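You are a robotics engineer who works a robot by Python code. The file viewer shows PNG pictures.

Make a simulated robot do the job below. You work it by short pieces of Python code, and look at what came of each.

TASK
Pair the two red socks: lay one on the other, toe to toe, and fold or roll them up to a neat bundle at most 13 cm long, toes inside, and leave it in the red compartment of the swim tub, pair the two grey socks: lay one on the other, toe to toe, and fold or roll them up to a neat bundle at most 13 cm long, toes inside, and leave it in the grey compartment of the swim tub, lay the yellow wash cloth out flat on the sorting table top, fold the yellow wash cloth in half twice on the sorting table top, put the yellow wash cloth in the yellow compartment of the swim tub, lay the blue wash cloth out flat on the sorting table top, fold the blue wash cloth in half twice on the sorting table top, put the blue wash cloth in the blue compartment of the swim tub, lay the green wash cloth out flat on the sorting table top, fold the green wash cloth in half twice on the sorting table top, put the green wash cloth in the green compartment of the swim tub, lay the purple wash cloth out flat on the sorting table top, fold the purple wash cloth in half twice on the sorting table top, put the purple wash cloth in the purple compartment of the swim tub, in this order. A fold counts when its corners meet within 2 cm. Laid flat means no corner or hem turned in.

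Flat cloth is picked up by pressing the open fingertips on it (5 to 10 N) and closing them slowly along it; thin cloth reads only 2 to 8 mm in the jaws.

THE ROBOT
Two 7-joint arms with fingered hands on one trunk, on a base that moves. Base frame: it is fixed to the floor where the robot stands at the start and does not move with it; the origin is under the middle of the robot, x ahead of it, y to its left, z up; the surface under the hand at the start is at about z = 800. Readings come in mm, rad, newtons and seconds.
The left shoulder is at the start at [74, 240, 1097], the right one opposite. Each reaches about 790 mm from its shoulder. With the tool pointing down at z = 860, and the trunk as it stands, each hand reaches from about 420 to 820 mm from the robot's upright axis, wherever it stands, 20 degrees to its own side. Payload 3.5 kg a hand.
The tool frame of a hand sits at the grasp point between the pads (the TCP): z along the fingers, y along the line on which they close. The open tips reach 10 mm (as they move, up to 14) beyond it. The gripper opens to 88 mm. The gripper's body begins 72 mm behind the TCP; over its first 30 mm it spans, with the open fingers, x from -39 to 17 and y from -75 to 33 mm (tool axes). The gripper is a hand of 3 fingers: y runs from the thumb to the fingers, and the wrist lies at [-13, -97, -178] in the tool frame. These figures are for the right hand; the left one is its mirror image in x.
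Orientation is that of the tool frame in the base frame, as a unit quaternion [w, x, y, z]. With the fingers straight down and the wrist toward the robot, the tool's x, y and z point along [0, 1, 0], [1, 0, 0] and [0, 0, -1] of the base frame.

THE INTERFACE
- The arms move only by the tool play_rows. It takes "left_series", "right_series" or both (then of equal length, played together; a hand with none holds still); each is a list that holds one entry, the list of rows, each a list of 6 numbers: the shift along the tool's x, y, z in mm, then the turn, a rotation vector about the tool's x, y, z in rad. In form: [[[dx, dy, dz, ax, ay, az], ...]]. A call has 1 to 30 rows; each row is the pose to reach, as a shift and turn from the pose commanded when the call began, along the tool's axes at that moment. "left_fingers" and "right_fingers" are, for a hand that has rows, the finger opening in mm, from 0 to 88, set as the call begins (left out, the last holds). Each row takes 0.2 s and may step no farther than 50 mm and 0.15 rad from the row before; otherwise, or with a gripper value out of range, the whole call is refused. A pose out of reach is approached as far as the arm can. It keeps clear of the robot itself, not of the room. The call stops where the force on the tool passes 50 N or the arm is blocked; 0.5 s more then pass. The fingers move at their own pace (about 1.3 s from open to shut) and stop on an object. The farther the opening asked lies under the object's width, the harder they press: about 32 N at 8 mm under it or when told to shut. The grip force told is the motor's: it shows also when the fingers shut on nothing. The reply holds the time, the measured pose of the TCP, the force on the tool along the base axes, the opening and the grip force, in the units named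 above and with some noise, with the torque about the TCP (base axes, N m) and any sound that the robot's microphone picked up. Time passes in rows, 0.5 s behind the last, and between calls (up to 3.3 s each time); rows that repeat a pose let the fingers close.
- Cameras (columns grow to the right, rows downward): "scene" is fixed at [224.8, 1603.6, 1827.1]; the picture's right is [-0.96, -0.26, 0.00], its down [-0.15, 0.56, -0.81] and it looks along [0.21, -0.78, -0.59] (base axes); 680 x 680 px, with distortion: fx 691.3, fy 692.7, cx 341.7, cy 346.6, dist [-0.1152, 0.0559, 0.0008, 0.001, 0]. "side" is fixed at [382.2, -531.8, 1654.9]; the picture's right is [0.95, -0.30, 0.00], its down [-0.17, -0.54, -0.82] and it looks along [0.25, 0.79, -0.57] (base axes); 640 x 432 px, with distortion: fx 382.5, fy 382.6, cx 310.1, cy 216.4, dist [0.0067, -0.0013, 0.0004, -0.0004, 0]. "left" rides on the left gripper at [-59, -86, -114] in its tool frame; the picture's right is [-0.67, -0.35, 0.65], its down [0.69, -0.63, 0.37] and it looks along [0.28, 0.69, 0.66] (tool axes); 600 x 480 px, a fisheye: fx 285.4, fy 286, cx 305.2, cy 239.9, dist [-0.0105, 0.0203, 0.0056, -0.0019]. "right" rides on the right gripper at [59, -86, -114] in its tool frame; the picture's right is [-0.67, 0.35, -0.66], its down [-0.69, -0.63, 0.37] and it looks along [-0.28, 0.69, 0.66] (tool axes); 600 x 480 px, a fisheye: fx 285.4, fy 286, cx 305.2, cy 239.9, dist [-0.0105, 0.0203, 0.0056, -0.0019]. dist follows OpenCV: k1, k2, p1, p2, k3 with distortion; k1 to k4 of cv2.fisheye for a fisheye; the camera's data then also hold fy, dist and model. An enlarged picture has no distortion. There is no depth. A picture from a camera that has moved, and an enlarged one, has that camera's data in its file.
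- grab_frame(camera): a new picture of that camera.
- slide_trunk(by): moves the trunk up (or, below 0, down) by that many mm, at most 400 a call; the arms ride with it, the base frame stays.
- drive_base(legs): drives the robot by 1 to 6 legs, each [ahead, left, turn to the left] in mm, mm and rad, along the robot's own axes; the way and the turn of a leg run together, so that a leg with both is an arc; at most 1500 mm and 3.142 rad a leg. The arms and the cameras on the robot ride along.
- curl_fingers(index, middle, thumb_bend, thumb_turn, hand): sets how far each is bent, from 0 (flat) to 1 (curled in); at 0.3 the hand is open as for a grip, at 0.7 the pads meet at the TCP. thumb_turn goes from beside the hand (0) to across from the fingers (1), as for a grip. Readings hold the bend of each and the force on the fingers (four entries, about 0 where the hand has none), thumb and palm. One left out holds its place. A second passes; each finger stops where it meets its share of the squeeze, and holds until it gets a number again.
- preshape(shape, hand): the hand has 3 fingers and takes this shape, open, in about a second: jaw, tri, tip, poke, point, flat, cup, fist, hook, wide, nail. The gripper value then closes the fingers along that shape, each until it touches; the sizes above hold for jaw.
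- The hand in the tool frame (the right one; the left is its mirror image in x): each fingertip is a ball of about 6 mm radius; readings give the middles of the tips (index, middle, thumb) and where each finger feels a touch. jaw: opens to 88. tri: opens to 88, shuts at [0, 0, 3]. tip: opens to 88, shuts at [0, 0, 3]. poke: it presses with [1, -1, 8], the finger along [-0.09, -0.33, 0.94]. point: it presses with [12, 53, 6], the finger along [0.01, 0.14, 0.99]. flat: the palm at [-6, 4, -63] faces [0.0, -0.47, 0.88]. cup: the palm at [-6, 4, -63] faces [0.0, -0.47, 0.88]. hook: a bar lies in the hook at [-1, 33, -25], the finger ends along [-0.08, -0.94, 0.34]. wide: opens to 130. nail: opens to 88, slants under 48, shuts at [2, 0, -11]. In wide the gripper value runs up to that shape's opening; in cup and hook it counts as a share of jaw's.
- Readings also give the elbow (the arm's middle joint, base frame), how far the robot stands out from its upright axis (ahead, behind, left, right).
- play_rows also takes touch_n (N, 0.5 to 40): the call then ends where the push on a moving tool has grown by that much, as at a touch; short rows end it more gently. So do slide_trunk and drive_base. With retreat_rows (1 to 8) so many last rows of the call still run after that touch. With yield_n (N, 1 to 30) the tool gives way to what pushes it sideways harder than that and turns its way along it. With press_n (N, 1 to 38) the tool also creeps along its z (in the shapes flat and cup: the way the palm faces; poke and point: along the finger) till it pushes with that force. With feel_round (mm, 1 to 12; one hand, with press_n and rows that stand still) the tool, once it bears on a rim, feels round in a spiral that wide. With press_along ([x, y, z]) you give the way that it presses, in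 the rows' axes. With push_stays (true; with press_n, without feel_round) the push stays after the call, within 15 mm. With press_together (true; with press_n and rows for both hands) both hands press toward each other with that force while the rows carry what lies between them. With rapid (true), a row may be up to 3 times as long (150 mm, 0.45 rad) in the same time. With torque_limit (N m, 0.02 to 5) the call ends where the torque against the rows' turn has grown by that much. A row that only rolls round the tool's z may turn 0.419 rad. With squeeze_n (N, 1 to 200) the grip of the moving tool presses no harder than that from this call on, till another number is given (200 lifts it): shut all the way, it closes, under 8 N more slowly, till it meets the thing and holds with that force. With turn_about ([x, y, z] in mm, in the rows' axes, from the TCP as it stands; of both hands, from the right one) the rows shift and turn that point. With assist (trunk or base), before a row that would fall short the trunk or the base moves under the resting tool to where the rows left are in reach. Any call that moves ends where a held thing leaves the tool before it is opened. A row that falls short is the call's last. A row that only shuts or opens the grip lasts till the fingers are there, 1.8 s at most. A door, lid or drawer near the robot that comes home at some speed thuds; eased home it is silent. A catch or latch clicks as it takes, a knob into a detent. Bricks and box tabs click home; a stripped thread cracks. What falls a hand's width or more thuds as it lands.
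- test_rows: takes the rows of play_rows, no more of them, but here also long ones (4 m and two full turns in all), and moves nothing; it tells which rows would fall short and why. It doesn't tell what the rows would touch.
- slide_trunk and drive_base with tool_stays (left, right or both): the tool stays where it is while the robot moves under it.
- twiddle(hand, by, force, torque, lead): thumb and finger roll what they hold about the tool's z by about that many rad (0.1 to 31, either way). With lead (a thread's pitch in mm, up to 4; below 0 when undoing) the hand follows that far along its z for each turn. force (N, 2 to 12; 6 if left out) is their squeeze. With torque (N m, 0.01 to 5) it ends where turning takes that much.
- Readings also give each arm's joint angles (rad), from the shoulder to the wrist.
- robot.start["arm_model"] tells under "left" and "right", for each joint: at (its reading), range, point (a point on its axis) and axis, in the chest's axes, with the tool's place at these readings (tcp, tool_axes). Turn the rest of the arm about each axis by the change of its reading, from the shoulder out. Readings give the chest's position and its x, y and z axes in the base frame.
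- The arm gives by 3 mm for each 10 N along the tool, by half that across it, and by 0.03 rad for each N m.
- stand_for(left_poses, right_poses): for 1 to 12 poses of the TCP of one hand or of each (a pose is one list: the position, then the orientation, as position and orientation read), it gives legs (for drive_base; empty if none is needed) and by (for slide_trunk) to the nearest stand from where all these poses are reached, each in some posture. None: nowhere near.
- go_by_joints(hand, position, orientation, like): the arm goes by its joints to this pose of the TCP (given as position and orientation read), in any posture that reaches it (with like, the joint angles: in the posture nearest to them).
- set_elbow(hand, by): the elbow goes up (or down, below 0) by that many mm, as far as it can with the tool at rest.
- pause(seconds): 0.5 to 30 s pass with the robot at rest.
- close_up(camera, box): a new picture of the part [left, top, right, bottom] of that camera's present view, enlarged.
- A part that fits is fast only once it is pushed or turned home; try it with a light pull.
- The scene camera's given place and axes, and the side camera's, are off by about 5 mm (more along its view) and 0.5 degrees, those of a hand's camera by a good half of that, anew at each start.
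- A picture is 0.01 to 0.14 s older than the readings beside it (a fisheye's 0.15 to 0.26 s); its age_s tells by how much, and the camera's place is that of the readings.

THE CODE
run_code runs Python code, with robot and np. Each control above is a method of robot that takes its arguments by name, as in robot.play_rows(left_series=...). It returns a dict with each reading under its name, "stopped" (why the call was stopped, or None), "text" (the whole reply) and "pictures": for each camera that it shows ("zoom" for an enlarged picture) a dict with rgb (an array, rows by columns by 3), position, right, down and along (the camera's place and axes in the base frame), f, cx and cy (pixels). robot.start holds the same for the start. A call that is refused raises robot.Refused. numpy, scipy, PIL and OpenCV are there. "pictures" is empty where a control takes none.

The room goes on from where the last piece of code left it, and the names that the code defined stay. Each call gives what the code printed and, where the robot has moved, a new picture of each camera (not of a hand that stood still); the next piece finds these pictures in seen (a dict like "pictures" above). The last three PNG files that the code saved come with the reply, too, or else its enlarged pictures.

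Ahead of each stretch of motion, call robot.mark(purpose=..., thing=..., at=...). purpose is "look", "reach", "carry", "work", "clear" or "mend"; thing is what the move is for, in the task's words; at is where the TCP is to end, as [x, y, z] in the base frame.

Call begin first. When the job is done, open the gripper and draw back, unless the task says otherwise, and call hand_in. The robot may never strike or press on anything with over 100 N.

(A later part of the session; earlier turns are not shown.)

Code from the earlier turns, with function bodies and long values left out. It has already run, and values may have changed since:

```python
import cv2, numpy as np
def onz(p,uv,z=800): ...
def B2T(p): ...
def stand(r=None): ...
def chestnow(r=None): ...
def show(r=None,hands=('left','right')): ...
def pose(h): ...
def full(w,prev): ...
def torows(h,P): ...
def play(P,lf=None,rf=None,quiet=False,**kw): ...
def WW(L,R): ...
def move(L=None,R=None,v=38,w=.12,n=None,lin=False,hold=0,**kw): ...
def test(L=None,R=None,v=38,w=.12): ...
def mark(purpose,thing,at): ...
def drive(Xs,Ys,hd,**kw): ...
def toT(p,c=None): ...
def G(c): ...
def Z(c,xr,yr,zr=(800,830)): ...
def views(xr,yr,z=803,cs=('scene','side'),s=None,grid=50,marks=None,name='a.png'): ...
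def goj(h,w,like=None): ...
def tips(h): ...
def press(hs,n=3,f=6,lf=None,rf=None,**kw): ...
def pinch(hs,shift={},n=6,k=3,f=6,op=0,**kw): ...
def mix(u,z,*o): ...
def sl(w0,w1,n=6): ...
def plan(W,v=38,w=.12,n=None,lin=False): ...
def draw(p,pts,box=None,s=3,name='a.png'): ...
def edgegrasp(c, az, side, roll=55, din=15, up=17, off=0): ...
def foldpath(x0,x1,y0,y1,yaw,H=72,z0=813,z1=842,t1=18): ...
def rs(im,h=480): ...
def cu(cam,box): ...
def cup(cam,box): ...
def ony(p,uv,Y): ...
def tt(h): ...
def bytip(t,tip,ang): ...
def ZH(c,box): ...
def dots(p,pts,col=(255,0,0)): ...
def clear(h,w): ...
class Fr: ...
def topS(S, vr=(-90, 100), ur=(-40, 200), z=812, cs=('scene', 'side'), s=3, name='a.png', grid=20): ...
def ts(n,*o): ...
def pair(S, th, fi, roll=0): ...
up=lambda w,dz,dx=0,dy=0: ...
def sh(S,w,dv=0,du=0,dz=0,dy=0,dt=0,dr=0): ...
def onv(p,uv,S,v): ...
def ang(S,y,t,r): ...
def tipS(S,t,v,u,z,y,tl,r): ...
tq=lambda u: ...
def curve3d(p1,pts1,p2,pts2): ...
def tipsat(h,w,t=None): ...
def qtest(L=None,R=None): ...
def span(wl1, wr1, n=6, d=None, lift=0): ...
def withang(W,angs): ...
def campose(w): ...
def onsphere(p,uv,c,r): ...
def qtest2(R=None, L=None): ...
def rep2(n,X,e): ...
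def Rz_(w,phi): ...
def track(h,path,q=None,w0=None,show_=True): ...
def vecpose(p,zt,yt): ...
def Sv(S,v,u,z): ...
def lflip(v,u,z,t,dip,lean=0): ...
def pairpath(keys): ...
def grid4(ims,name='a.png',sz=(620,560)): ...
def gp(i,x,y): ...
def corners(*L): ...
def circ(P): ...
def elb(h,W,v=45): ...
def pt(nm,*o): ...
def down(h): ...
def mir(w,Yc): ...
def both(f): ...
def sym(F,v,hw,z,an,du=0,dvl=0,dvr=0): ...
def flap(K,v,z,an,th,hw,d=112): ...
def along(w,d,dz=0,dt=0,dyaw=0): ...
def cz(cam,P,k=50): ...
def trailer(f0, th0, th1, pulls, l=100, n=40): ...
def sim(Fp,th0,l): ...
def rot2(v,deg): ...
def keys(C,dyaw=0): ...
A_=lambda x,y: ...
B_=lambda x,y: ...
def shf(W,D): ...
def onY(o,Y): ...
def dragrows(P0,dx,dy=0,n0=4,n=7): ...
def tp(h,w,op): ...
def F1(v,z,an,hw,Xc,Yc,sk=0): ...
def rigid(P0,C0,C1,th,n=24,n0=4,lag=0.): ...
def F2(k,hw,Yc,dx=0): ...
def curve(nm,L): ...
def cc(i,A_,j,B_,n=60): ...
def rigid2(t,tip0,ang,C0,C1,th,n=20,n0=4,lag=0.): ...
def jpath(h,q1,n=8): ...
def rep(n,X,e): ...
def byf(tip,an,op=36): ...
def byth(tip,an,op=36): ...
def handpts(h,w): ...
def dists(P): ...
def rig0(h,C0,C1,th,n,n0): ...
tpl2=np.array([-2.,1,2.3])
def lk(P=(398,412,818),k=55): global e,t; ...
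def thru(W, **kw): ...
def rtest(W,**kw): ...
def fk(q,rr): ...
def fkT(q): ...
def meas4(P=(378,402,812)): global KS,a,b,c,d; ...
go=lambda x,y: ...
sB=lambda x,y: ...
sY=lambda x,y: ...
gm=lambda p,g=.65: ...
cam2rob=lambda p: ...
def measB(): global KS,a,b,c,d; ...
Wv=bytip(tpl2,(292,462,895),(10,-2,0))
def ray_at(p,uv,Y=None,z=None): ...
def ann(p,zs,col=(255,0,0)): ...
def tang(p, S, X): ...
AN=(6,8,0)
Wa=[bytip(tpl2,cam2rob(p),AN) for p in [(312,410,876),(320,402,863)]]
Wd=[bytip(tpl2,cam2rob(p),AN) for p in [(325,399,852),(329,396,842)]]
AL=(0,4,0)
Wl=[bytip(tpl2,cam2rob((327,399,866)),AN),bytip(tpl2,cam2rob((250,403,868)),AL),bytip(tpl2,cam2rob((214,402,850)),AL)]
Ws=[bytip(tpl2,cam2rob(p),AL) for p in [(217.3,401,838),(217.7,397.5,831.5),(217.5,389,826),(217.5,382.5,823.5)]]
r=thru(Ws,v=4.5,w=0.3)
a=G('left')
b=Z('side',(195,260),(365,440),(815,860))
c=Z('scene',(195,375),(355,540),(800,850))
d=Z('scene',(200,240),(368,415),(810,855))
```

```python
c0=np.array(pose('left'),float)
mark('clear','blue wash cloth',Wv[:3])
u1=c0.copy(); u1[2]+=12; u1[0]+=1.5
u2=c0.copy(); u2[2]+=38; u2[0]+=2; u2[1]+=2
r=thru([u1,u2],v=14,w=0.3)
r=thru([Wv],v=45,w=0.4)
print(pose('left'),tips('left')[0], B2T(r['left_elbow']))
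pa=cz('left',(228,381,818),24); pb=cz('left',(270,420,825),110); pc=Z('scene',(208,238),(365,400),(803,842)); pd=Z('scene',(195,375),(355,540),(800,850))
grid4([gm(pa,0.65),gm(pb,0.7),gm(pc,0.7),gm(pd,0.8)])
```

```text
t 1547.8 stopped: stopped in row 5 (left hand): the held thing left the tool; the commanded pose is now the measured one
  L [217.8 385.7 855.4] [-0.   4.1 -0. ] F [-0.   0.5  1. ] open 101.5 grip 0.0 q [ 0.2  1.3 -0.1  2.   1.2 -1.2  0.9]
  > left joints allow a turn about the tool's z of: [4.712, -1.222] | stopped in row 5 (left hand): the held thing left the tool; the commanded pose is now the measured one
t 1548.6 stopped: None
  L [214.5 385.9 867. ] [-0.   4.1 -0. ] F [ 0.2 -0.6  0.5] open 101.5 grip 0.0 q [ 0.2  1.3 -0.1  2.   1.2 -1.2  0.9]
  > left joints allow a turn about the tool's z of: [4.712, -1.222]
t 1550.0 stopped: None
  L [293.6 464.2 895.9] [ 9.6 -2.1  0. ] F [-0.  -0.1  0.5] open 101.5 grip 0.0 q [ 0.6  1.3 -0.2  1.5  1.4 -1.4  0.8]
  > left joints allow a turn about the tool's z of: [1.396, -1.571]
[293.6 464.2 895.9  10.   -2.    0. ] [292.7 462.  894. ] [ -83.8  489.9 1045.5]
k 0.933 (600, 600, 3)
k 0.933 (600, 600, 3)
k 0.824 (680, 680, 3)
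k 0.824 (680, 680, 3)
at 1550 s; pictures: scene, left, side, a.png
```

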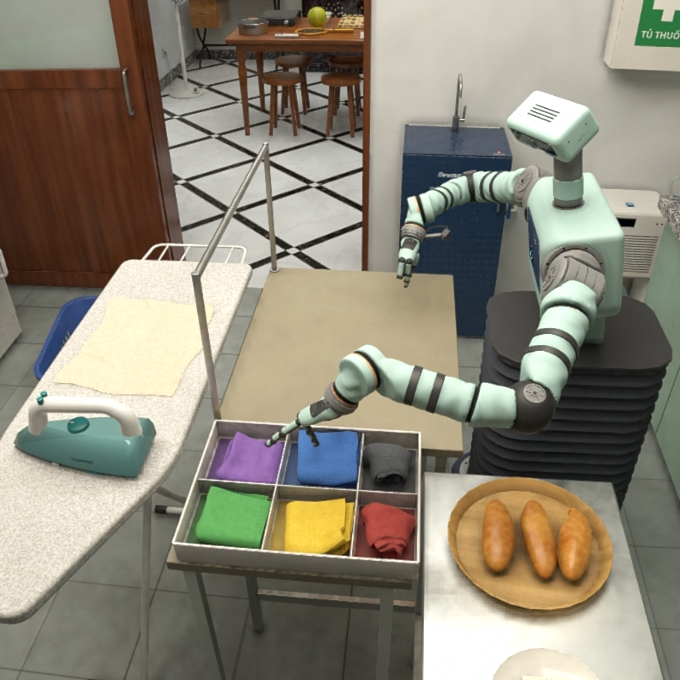

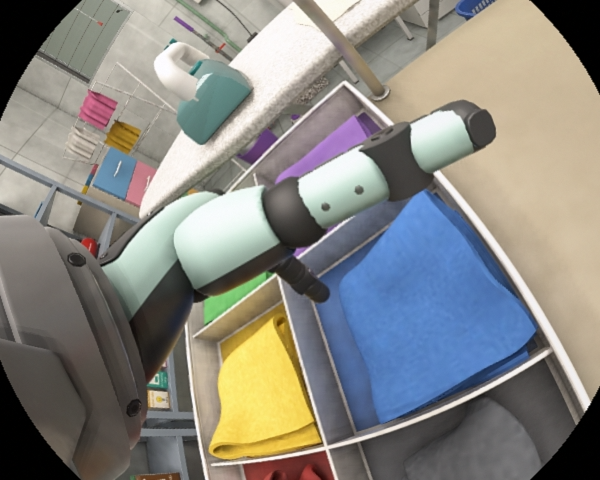

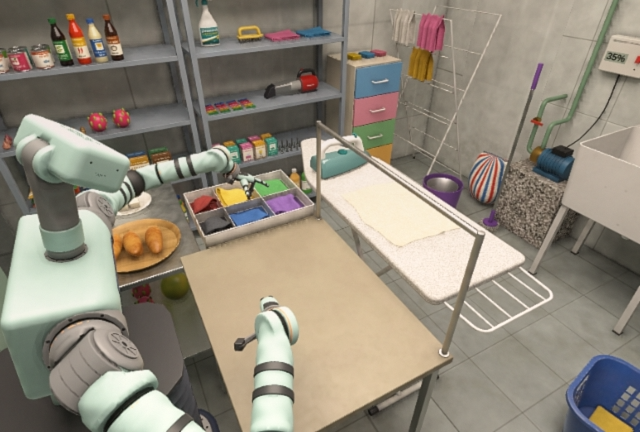

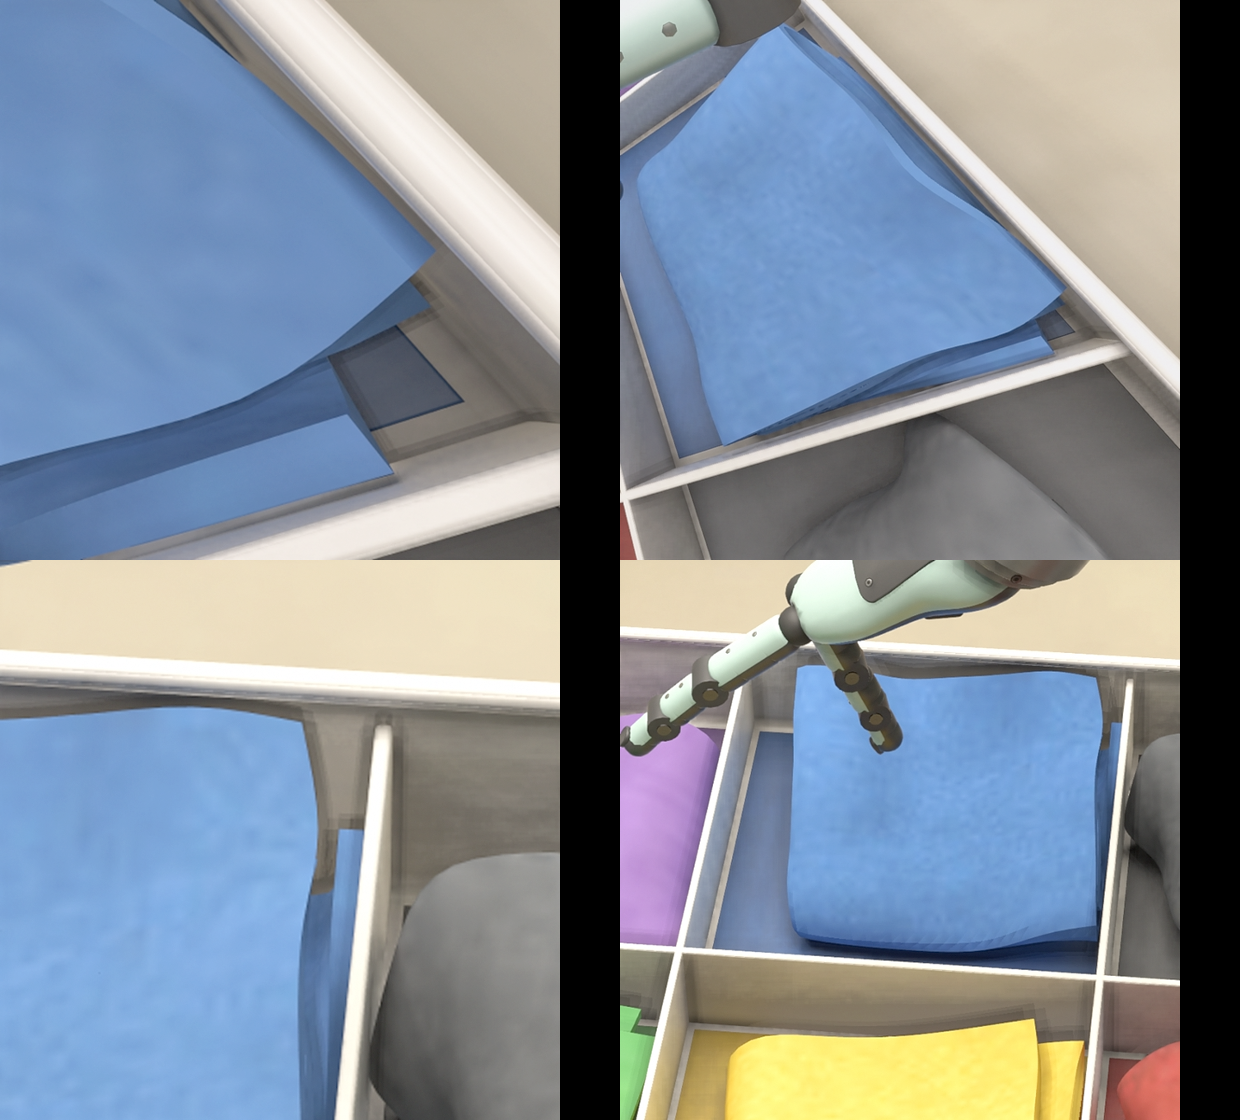

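```python
k=560/600;k2=560/680
B1=pt('B1',(pa,(435/k,253/k)),(pc,(303/k2,(720-560)/k2)))
B4=pt('B4',(pa,(370/k,444/k)),(pc,(351/k2,(829-560)/k2)))
print('cam',np.round(pa['position'],1))
for nm,uv in [('B3',(431,306)),('B1',(435,253)),('B4',(370,444)),('mark',(464,402)),('L2wall',(237,62))]:
    u=(uv[0]/k,uv[1]/k)
    print(nm,[np.round(onz(pa,u,z),1)[:2].tolist() for z in (803,812,820,828,836,844)])
pe=cz('left',(240,375,822),22); pf=cz('left',(224,378,822),12); pg=Z('side',(205,260),(365,420),(815,855)); ph=Z('scene',(212,232),(368,392),(803,830))
grid4([gm(pe,0.55),gm(pf,0.55),gm(pg,0.7),gm(ph,0.6)])
```

```text
B1 [223. 373. 843.] [1.3, 1.3]
B4 [213. 384. 829.] [0.9, 0.9]
cam [ 222.2  392.1 1012.5]
B3 [[220.8, 371.4], [220.9, 372.3], [220.9, 373.1], [221.0, 373.9], [221.0, 374.7], [221.1, 375.5]]
B1 [[224.4, 368.3], [224.3, 369.3], [224.2, 370.2], [224.1, 371.1], [224.1, 372.0], [224.0, 372.9]]
B4 [[212.8, 382.7], [213.2, 383.1], [213.6, 383.5], [213.9, 383.8], [214.3, 384.2], [214.6, 384.5]]
mark [[213.7, 374.6], [214.0, 375.4], [214.3, 376.1], [214.7, 376.7], [215.0, 377.4], [215.3, 378.1]]
L2wall [[244.2, 369.7], [243.2, 370.6], [242.4, 371.5], [241.5, 372.4], [240.7, 373.2], [239.9, 374.1]]
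k 0.933 (600, 600, 3)
k 0.933 (600, 600, 3)
k 0.969 (435, 640, 3)
k 0.824 (680, 680, 3)
at 1550 s; pictures: a.png
```

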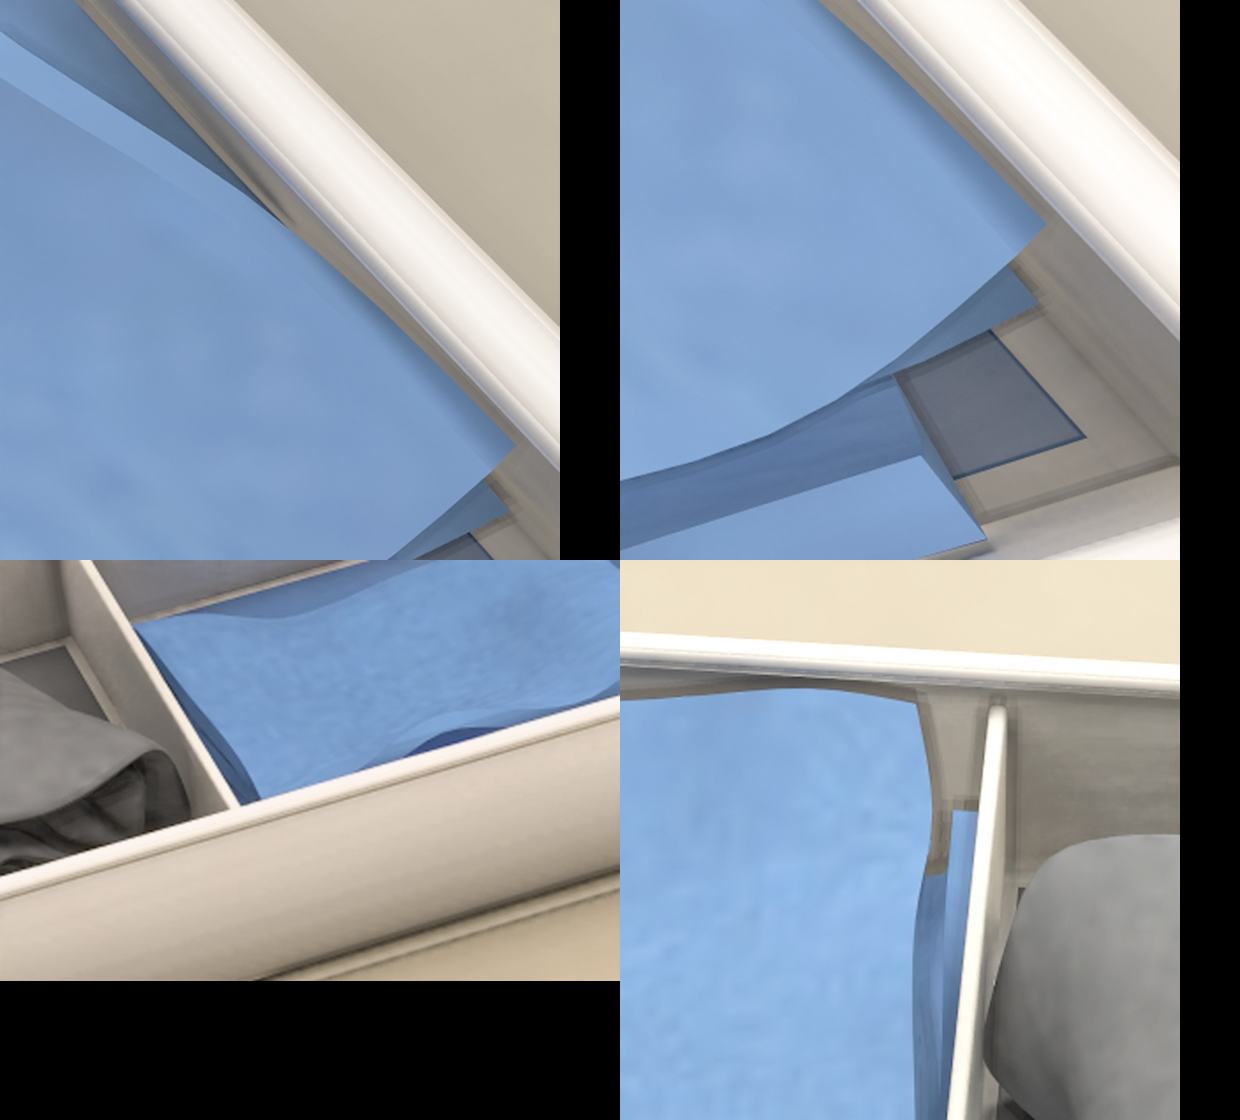

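```python
Wv2=bytip(tpl2,(203,462,880),(5,0,0))
print(rtest([Wv2]))
mark('mend','blue wash cloth',Wv2[:3])
r=thru([Wv2],v=45,w=0.4)
print(pose('left'),tips('left')[0], B2T(r['left_elbow']))
pa=cz('left',(226,381,822),26); pb=cz('left',(240,420,825),90); pc=Z('scene',(208,238),(365,400),(803,842)); pd=cz('left',(228,376,818),13)
grid4([gm(pa,0.6),gm(pb,0.7),gm(pc,0.7),gm(pd,0.55)]); print(np.round(pa['position'],1))
```

```text
every row is in reach
t 1551.2 stopped: None
  L [201.6 464.6 884.2] [ 4.8  0.1 -0.2] F [-0.6  0.   0.6] open 101.4 grip 0.0 q [ 0.   1.4  0.1  1.9  1.5 -1.1  0.8]
  > left joints allow a turn about the tool's z of: [2.094, -1.396]
[201.6 464.6 884.2   5.   -0.    0. ] [200.6 462.4 882.3] [-181.6  519.8 1063.3]
k 0.933 (600, 600, 3)
k 0.933 (600, 600, 3)
k 0.824 (680, 680, 3)
k 0.933 (600, 600, 3)
[ 118.9  397.3 1000. ]
at 1551 s; pictures: scene, left, side, a.png
```

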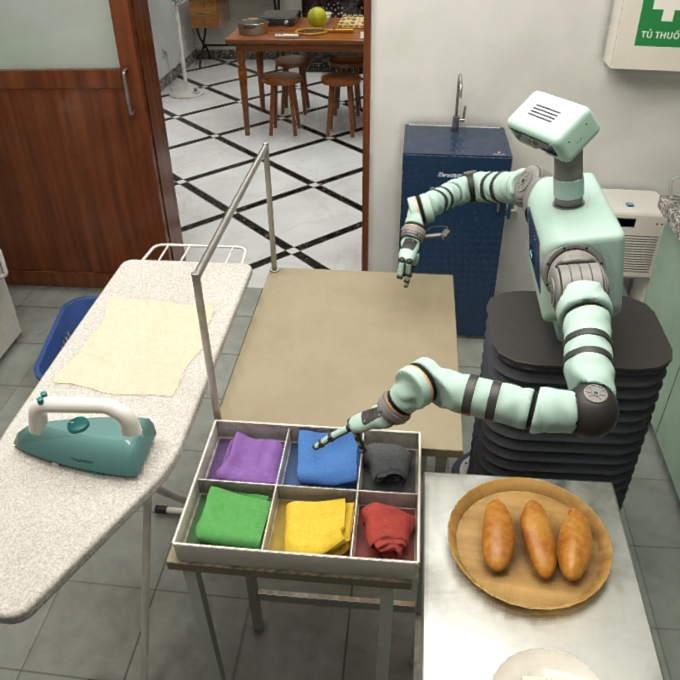

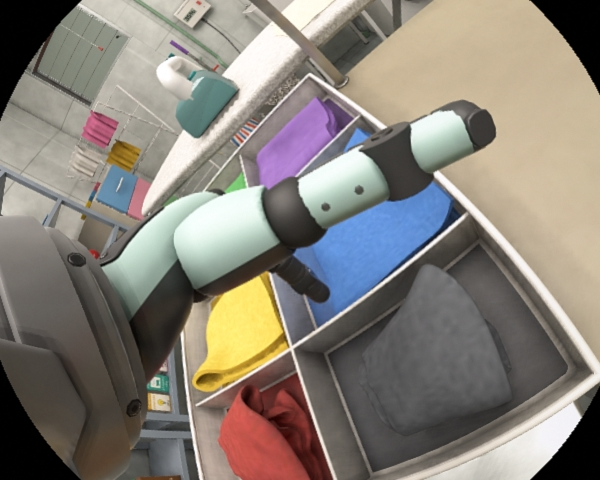

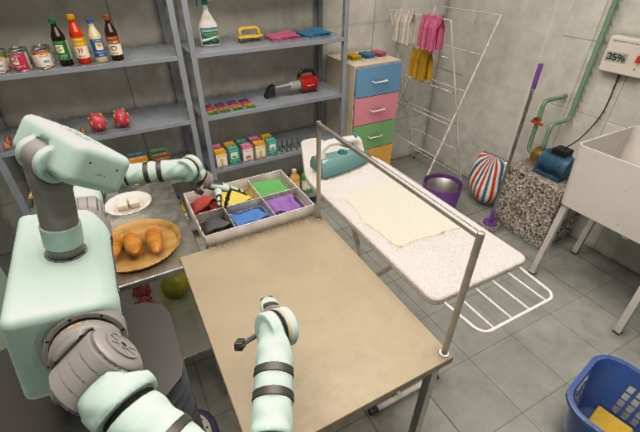

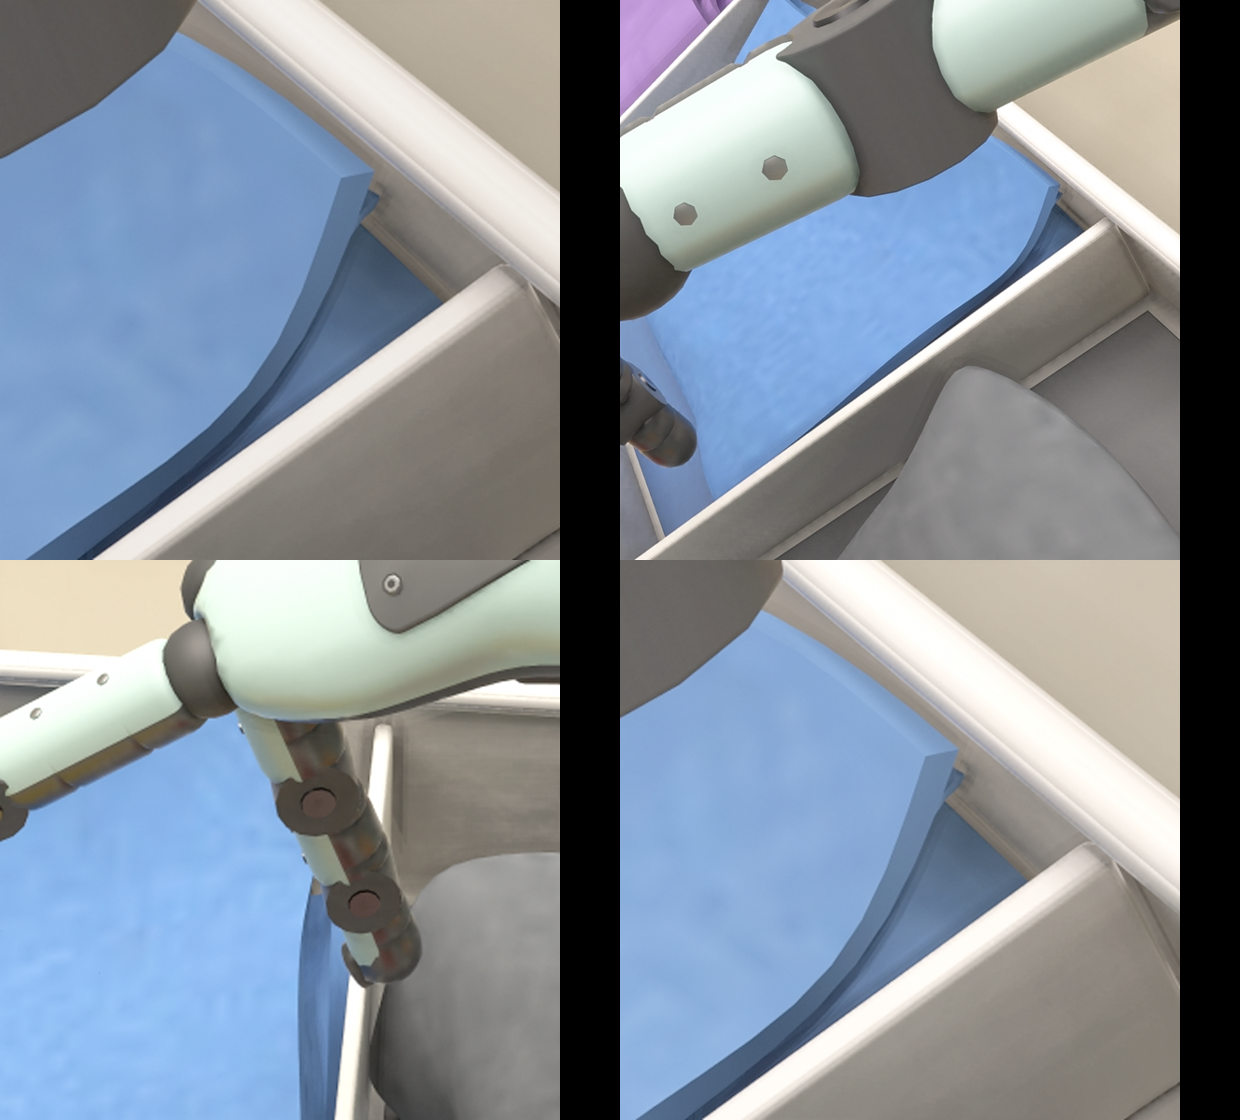

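```python
AL=(0,6,0)
Wp=[bytip(tpl2,cam2rob(p),AL) for p in [(226,400,872),(231,381.5,856)]]
Wq=[bytip(tpl2,cam2rob(p),AL) for p in [(230.5,381,844),(229.5,380.5,829)]]
print(rtest(Wp+Wq))
mark('mend','blue wash cloth',Wq[-1][:3])
r=thru(Wp,v=40,w=0.4)
r=thru(Wq,v=6,w=0.3)
print(pose('left'),tips('left')[0], B2T(r['left_elbow']))
a=G('left'); b=Z('side',(195,260),(365,440),(815,860)); c=Z('scene',(195,375),(355,540),(800,850)); d=Z('scene',(200,240),(368,415),(810,855))
grid4([a,gm(b,0.8),gm(c,0.8),gm(d,0.7)])
```

```text
every row is in reach
t 1552.3 stopped: None
  L [228.5 383.5 859.2] [-0.1  5.9 -0.1] F [0.5 0.4 0.1] open 101.4 grip 0.1 q [ 0.2  1.2 -0.1  2.   1.2 -1.2  0.9]
  > left joints allow a turn about the tool's z of: [4.712, -1.396]
t 1553.8 stopped: None
  L [227.7 381.1 833.6] [-0.1  5.9 -0.2] F [-1.2 -1.1  0. ] open 101.4 grip 0.0 q [ 0.2  1.2 -0.1  2.   1.1 -1.1  0.9]
  > left joints allow a turn about the tool's z of: [4.712, -2.967]
[228.4 381.6 833.3   0.    6.    0. ] [226.7 378.9 831.6] [-157.7  497.6 1002.3]
k 1.033 (480, 600, 3)
k 0.969 (435, 640, 3)
k 0.824 (680, 680, 3)
k 0.824 (680, 680, 3)
at 1554 s; pictures: scene, left, side, a.png
```

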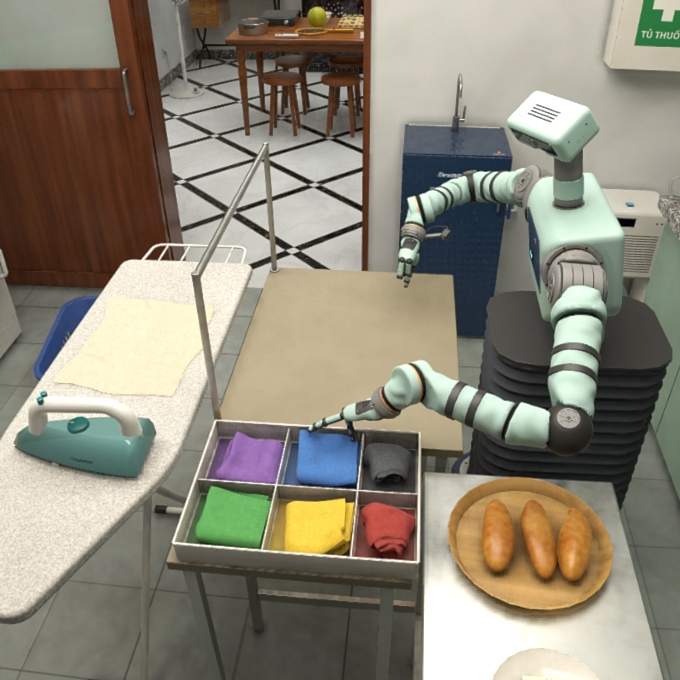

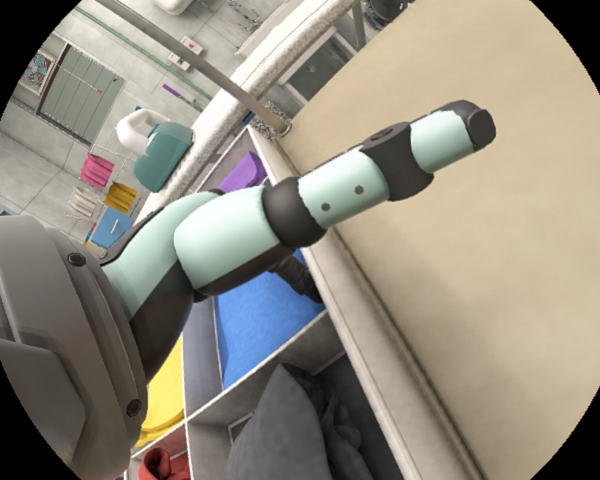

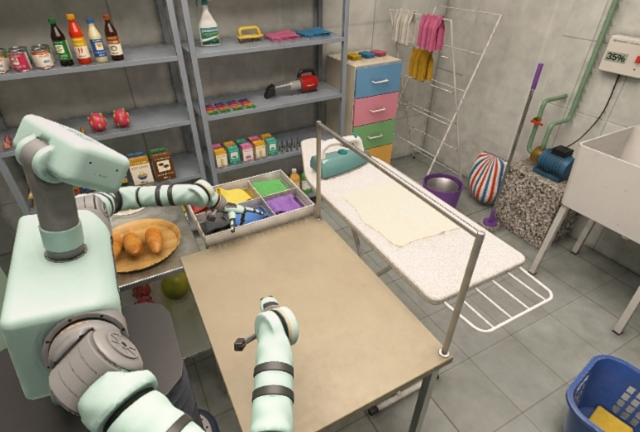

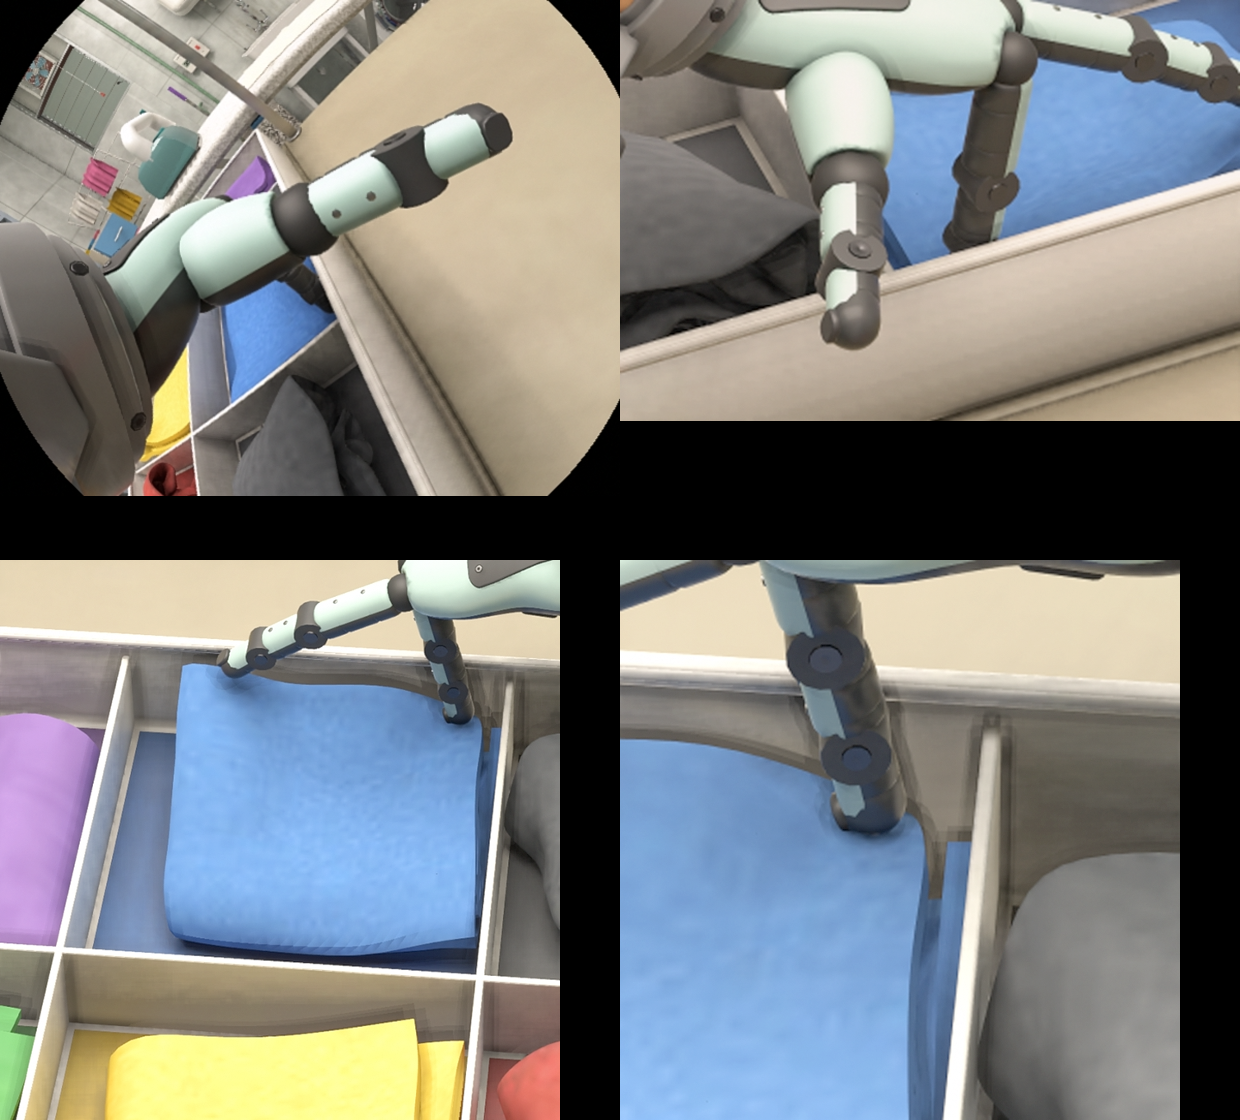

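```python
c0=np.array(pose('left'),float)
Wv3=bytip(tpl2,(262,462,888),(8,-1,0))
mark('clear','blue wash cloth',Wv3[:3])
u1=c0.copy(); u1[2]+=10; u1[1]+=2
u2=c0.copy(); u2[2]+=34; u2[1]+=6
r=thru([u1,u2],v=14,w=0.3)
r=thru([Wv3],v=45,w=0.4)
print(pose('left'),tips('left')[0], B2T(r['left_elbow']))
pa=cz('left',(226,381,818),24); pb=cz('left',(270,420,825),110); pc=Z('scene',(208,238),(365,400),(803,842)); pd=Z('scene',(195,375),(355,540),(800,850))
grid4([gm(pa,0.6),gm(pb,0.7),gm(pc,0.7),gm(pd,0.8)]); print(np.round(pa['position'],1))
```

```text
t 1554.8 stopped: stopped in row 4 (left hand): the held thing left the tool; the commanded pose is now the measured one
  L [228.  385.5 853. ] [-0.1  5.9 -0.2] F [ 0.5  0.6 -0.5] open 101.5 grip 0.0 q [ 0.2  1.2 -0.1  2.   1.2 -1.1  0.9]
  > left joints allow a turn about the tool's z of: [4.712, -1.396] | stopped in row 4 (left hand): the held thing left the tool; the commanded pose is now the measured one
t 1555.9 stopped: None
  L [228.3 387.9 867.1] [-0.1  5.9 -0.2] F [-0.  -0.6 -0.8] open 101.8 grip 0.0 q [ 0.2  1.3 -0.1  2.   1.2 -1.1  0.9]
  > left joints allow a turn about the tool's z of: [4.712, -1.396]
t 1557.2 stopped: None
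  L [260.8 465.5 887. ] [ 7.6 -0.9 -0.1] F [ 0.1  0.4 -0.2] open 101.4 grip 0.1 q [ 0.4  1.3 -0.2  1.7  1.5 -1.3  0.8]
  > left joints allow a turn about the tool's z of: [1.745, -1.571]
[260.8 465.5 887.    8.   -1.    0. ] [259.8 463.3 885.1] [-122.6  506.1 1049.3]
k 0.933 (600, 600, 3)
k 0.933 (600, 600, 3)
k 0.824 (680, 680, 3)
k 0.824 (680, 680, 3)
[ 184.6  396.  1003.4]
at 1557 s; pictures: scene, left, side, a.png
```

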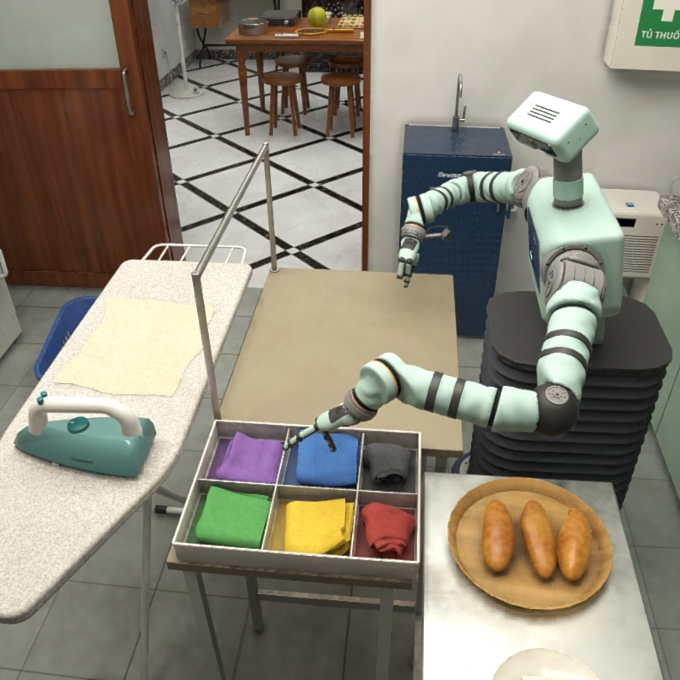

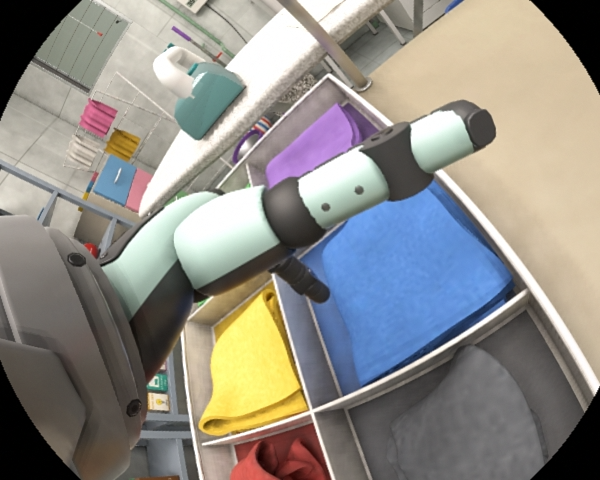

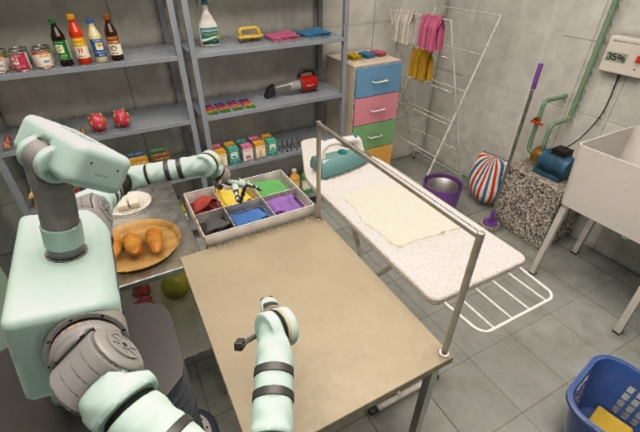

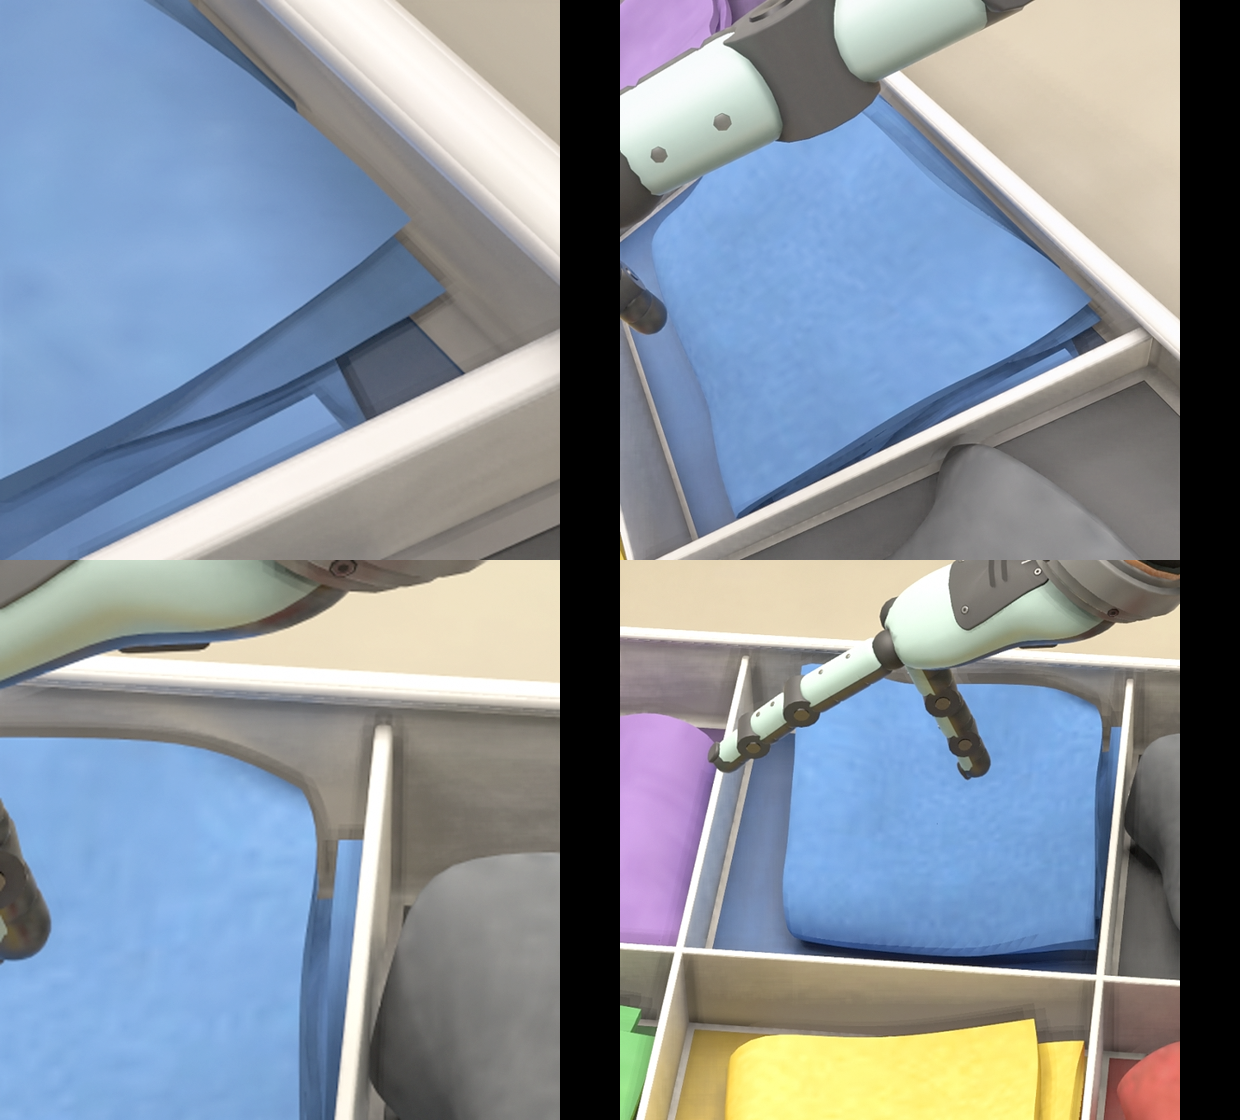

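```python
k=560/600;k2=560/680
B1=pt('B1',(pa,(410/k,219/k)),(pc,(305/k2,(800-560)/k2)))
B4=pt('B4',(pa,(331/k,416/k)),(pc,(350/k2,(840-560)/k2)))
B3=pt('B3',(pa,(445/k,290/k)),(pc,(320/k2,(850-560)/k2)))
for nm,uv in [('B3',(445,290)),('B1',(410,219)),('B4',(331,416)),('L2wall',(298,108)),('L2 near',(398,238))]:
    u=(uv[0]/k,uv[1]/k)
    print(nm,[np.round(onz(pa,u,z),1)[:2].tolist() for z in (803,812,820,828,836,844)])
pe=cz('left',(236,375,820),14); pf=cz('left',(224,392,820),22); pg=Z('side',(205,260),(365,420),(815,855)); ph=cz('left',(222,430,820),40)
grid4([gm(pe,0.55),gm(pf,0.55),gm(pg,0.7),gm(ph,0.55)])
```

```text
B1 [222. 372. 824.] [1.0, 1.0]
B4 [213. 385. 828.] [0.5, 0.5]
B3 [219. 373. 813.] [0.9, 0.9]
B3 [[221.7, 371.2], [220.0, 372.3], [218.6, 373.3], [217.1, 374.3], [215.6, 375.2], [214.1, 376.2]]
B1 [[227.4, 369.3], [225.5, 370.5], [223.8, 371.5], [222.0, 372.6], [220.3, 373.7], [218.6, 374.7]]
B4 [[217.3, 383.5], [215.8, 384.1], [214.5, 384.6], [213.2, 385.1], [211.9, 385.6], [210.6, 386.1]]
L2wall [[238.8, 369.2], [236.4, 370.4], [234.2, 371.5], [232.1, 372.6], [229.9, 373.6], [227.7, 374.7]]
L2 near [[226.5, 370.9], [224.7, 372.0], [223.0, 373.0], [221.3, 374.0], [219.6, 375.0], [218.0, 376.0]]
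k 0.933 (600, 600, 3)
k 0.933 (600, 600, 3)
k 0.969 (435, 640, 3)
k 0.933 (600, 600, 3)
at 1557 s; pictures: a.png
```

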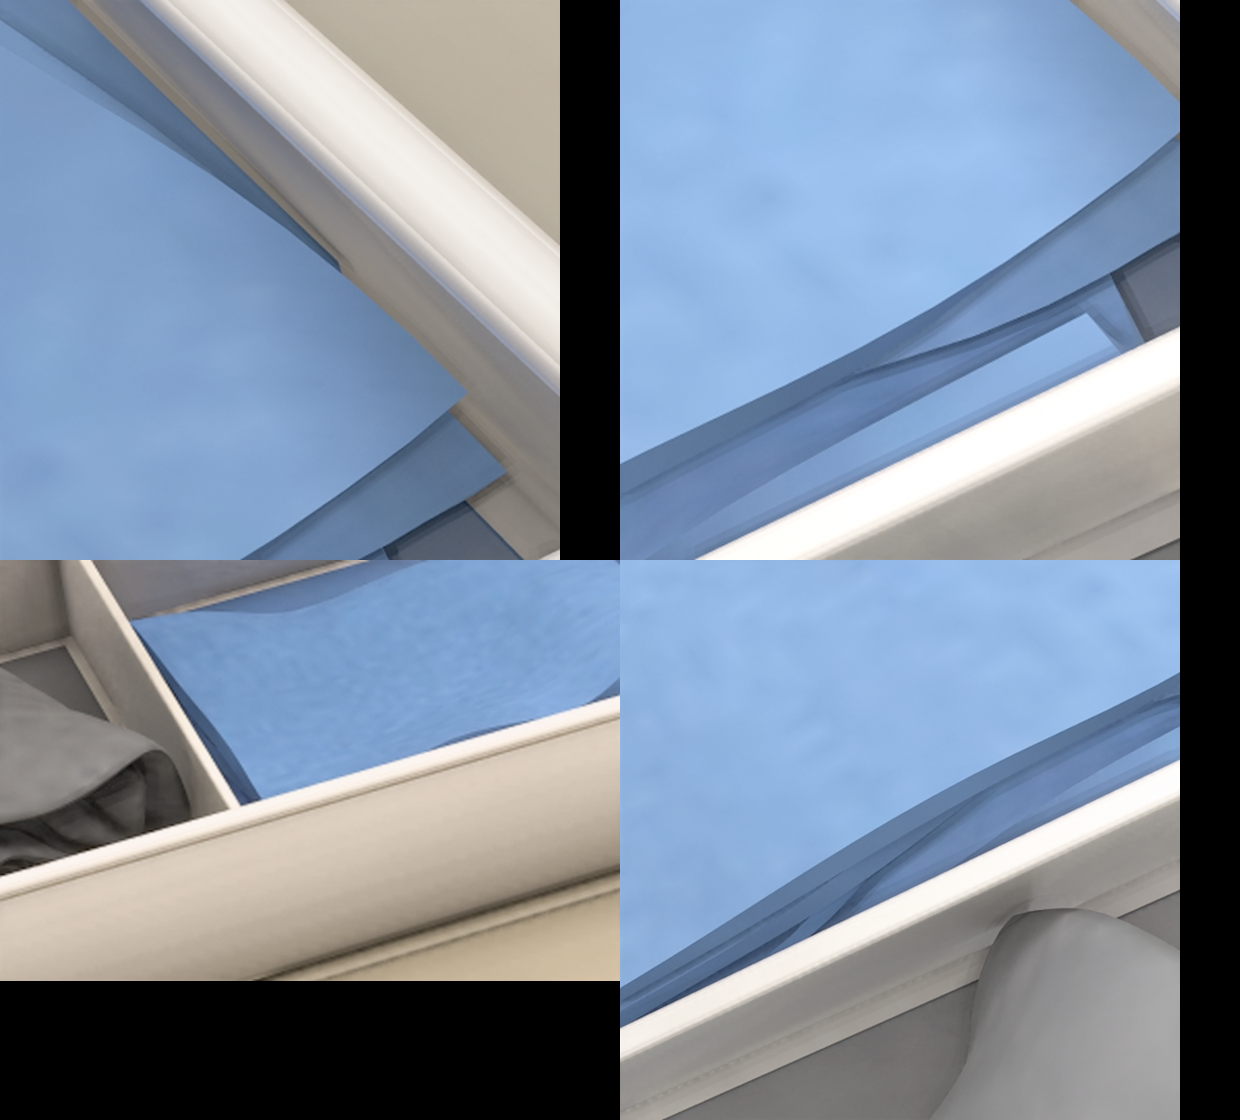

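```python
Wy=bytip(tpl2,(285,612,890),(10,-2,0))
print(rtest([Wy]))
print(qtest2(L=[Wy]))
```

```text
every row is in reach
every row is in reach
at 1557 s; pictures: scene, side
```

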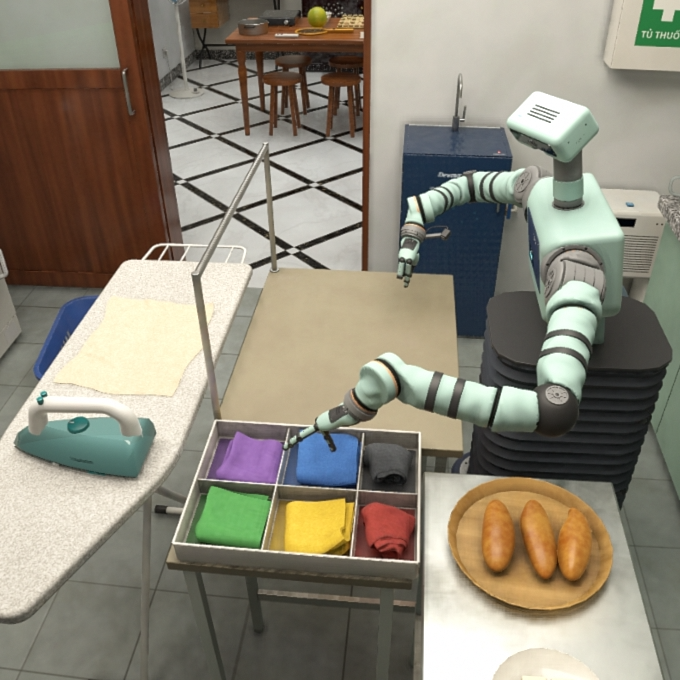

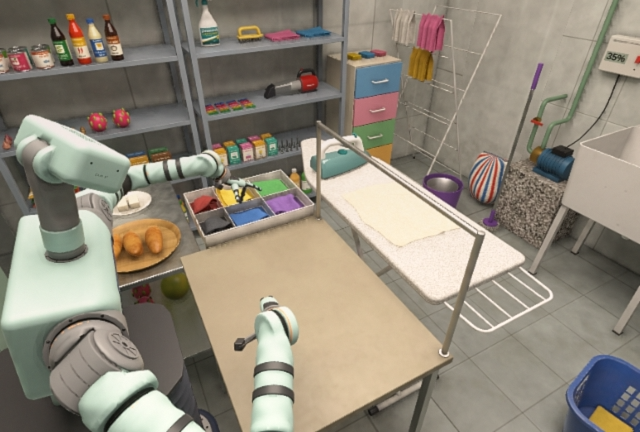

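```python
Wy=bytip(tpl2,(290,622,895),(10,-2,0))
mark('look','yellow wash cloth',Wy[:3])
r=thru([Wy],v=40,w=0.4)
print(pose('left'),tips('left')[0], B2T(r['left_elbow']))
pa=cz('left',(224,543,820),26); pb=cz('left',(270,590,825),110); pc=Z('scene',(205,240),(525,560),(810,842)); pd=Z('scene',(195,375),(520,700),(800,850))
grid4([gm(pa,0.9),gm(pb,0.9),gm(pc,1.0),gm(pd,1.0)]); print(np.round(pa['position'],1))
```

```text
t 1559.4 stopped: None
  L [289.9 624.1 898.5] [ 9.6 -1.9 -0.2] F [-0.1 -0.5 -0.2] open 101.4 grip 0.1 q [ 0.7  1.2 -0.2  0.9  1.6 -1.3  0.1]
  > left joints allow a turn about the tool's z of: [0.349, -1.571]
[288.7 623.8 897.3  10.   -2.    0. ] [289.  621.8 896.7] [ -56.4  483.6 1061.9]
k 0.933 (600, 600, 3)
k 0.933 (600, 600, 3)
k 0.824 (680, 680, 3)
k 0.824 (680, 680, 3)
[ 217.3  552.7 1017.1]
at 1559 s; pictures: scene, left, side, a.png
```

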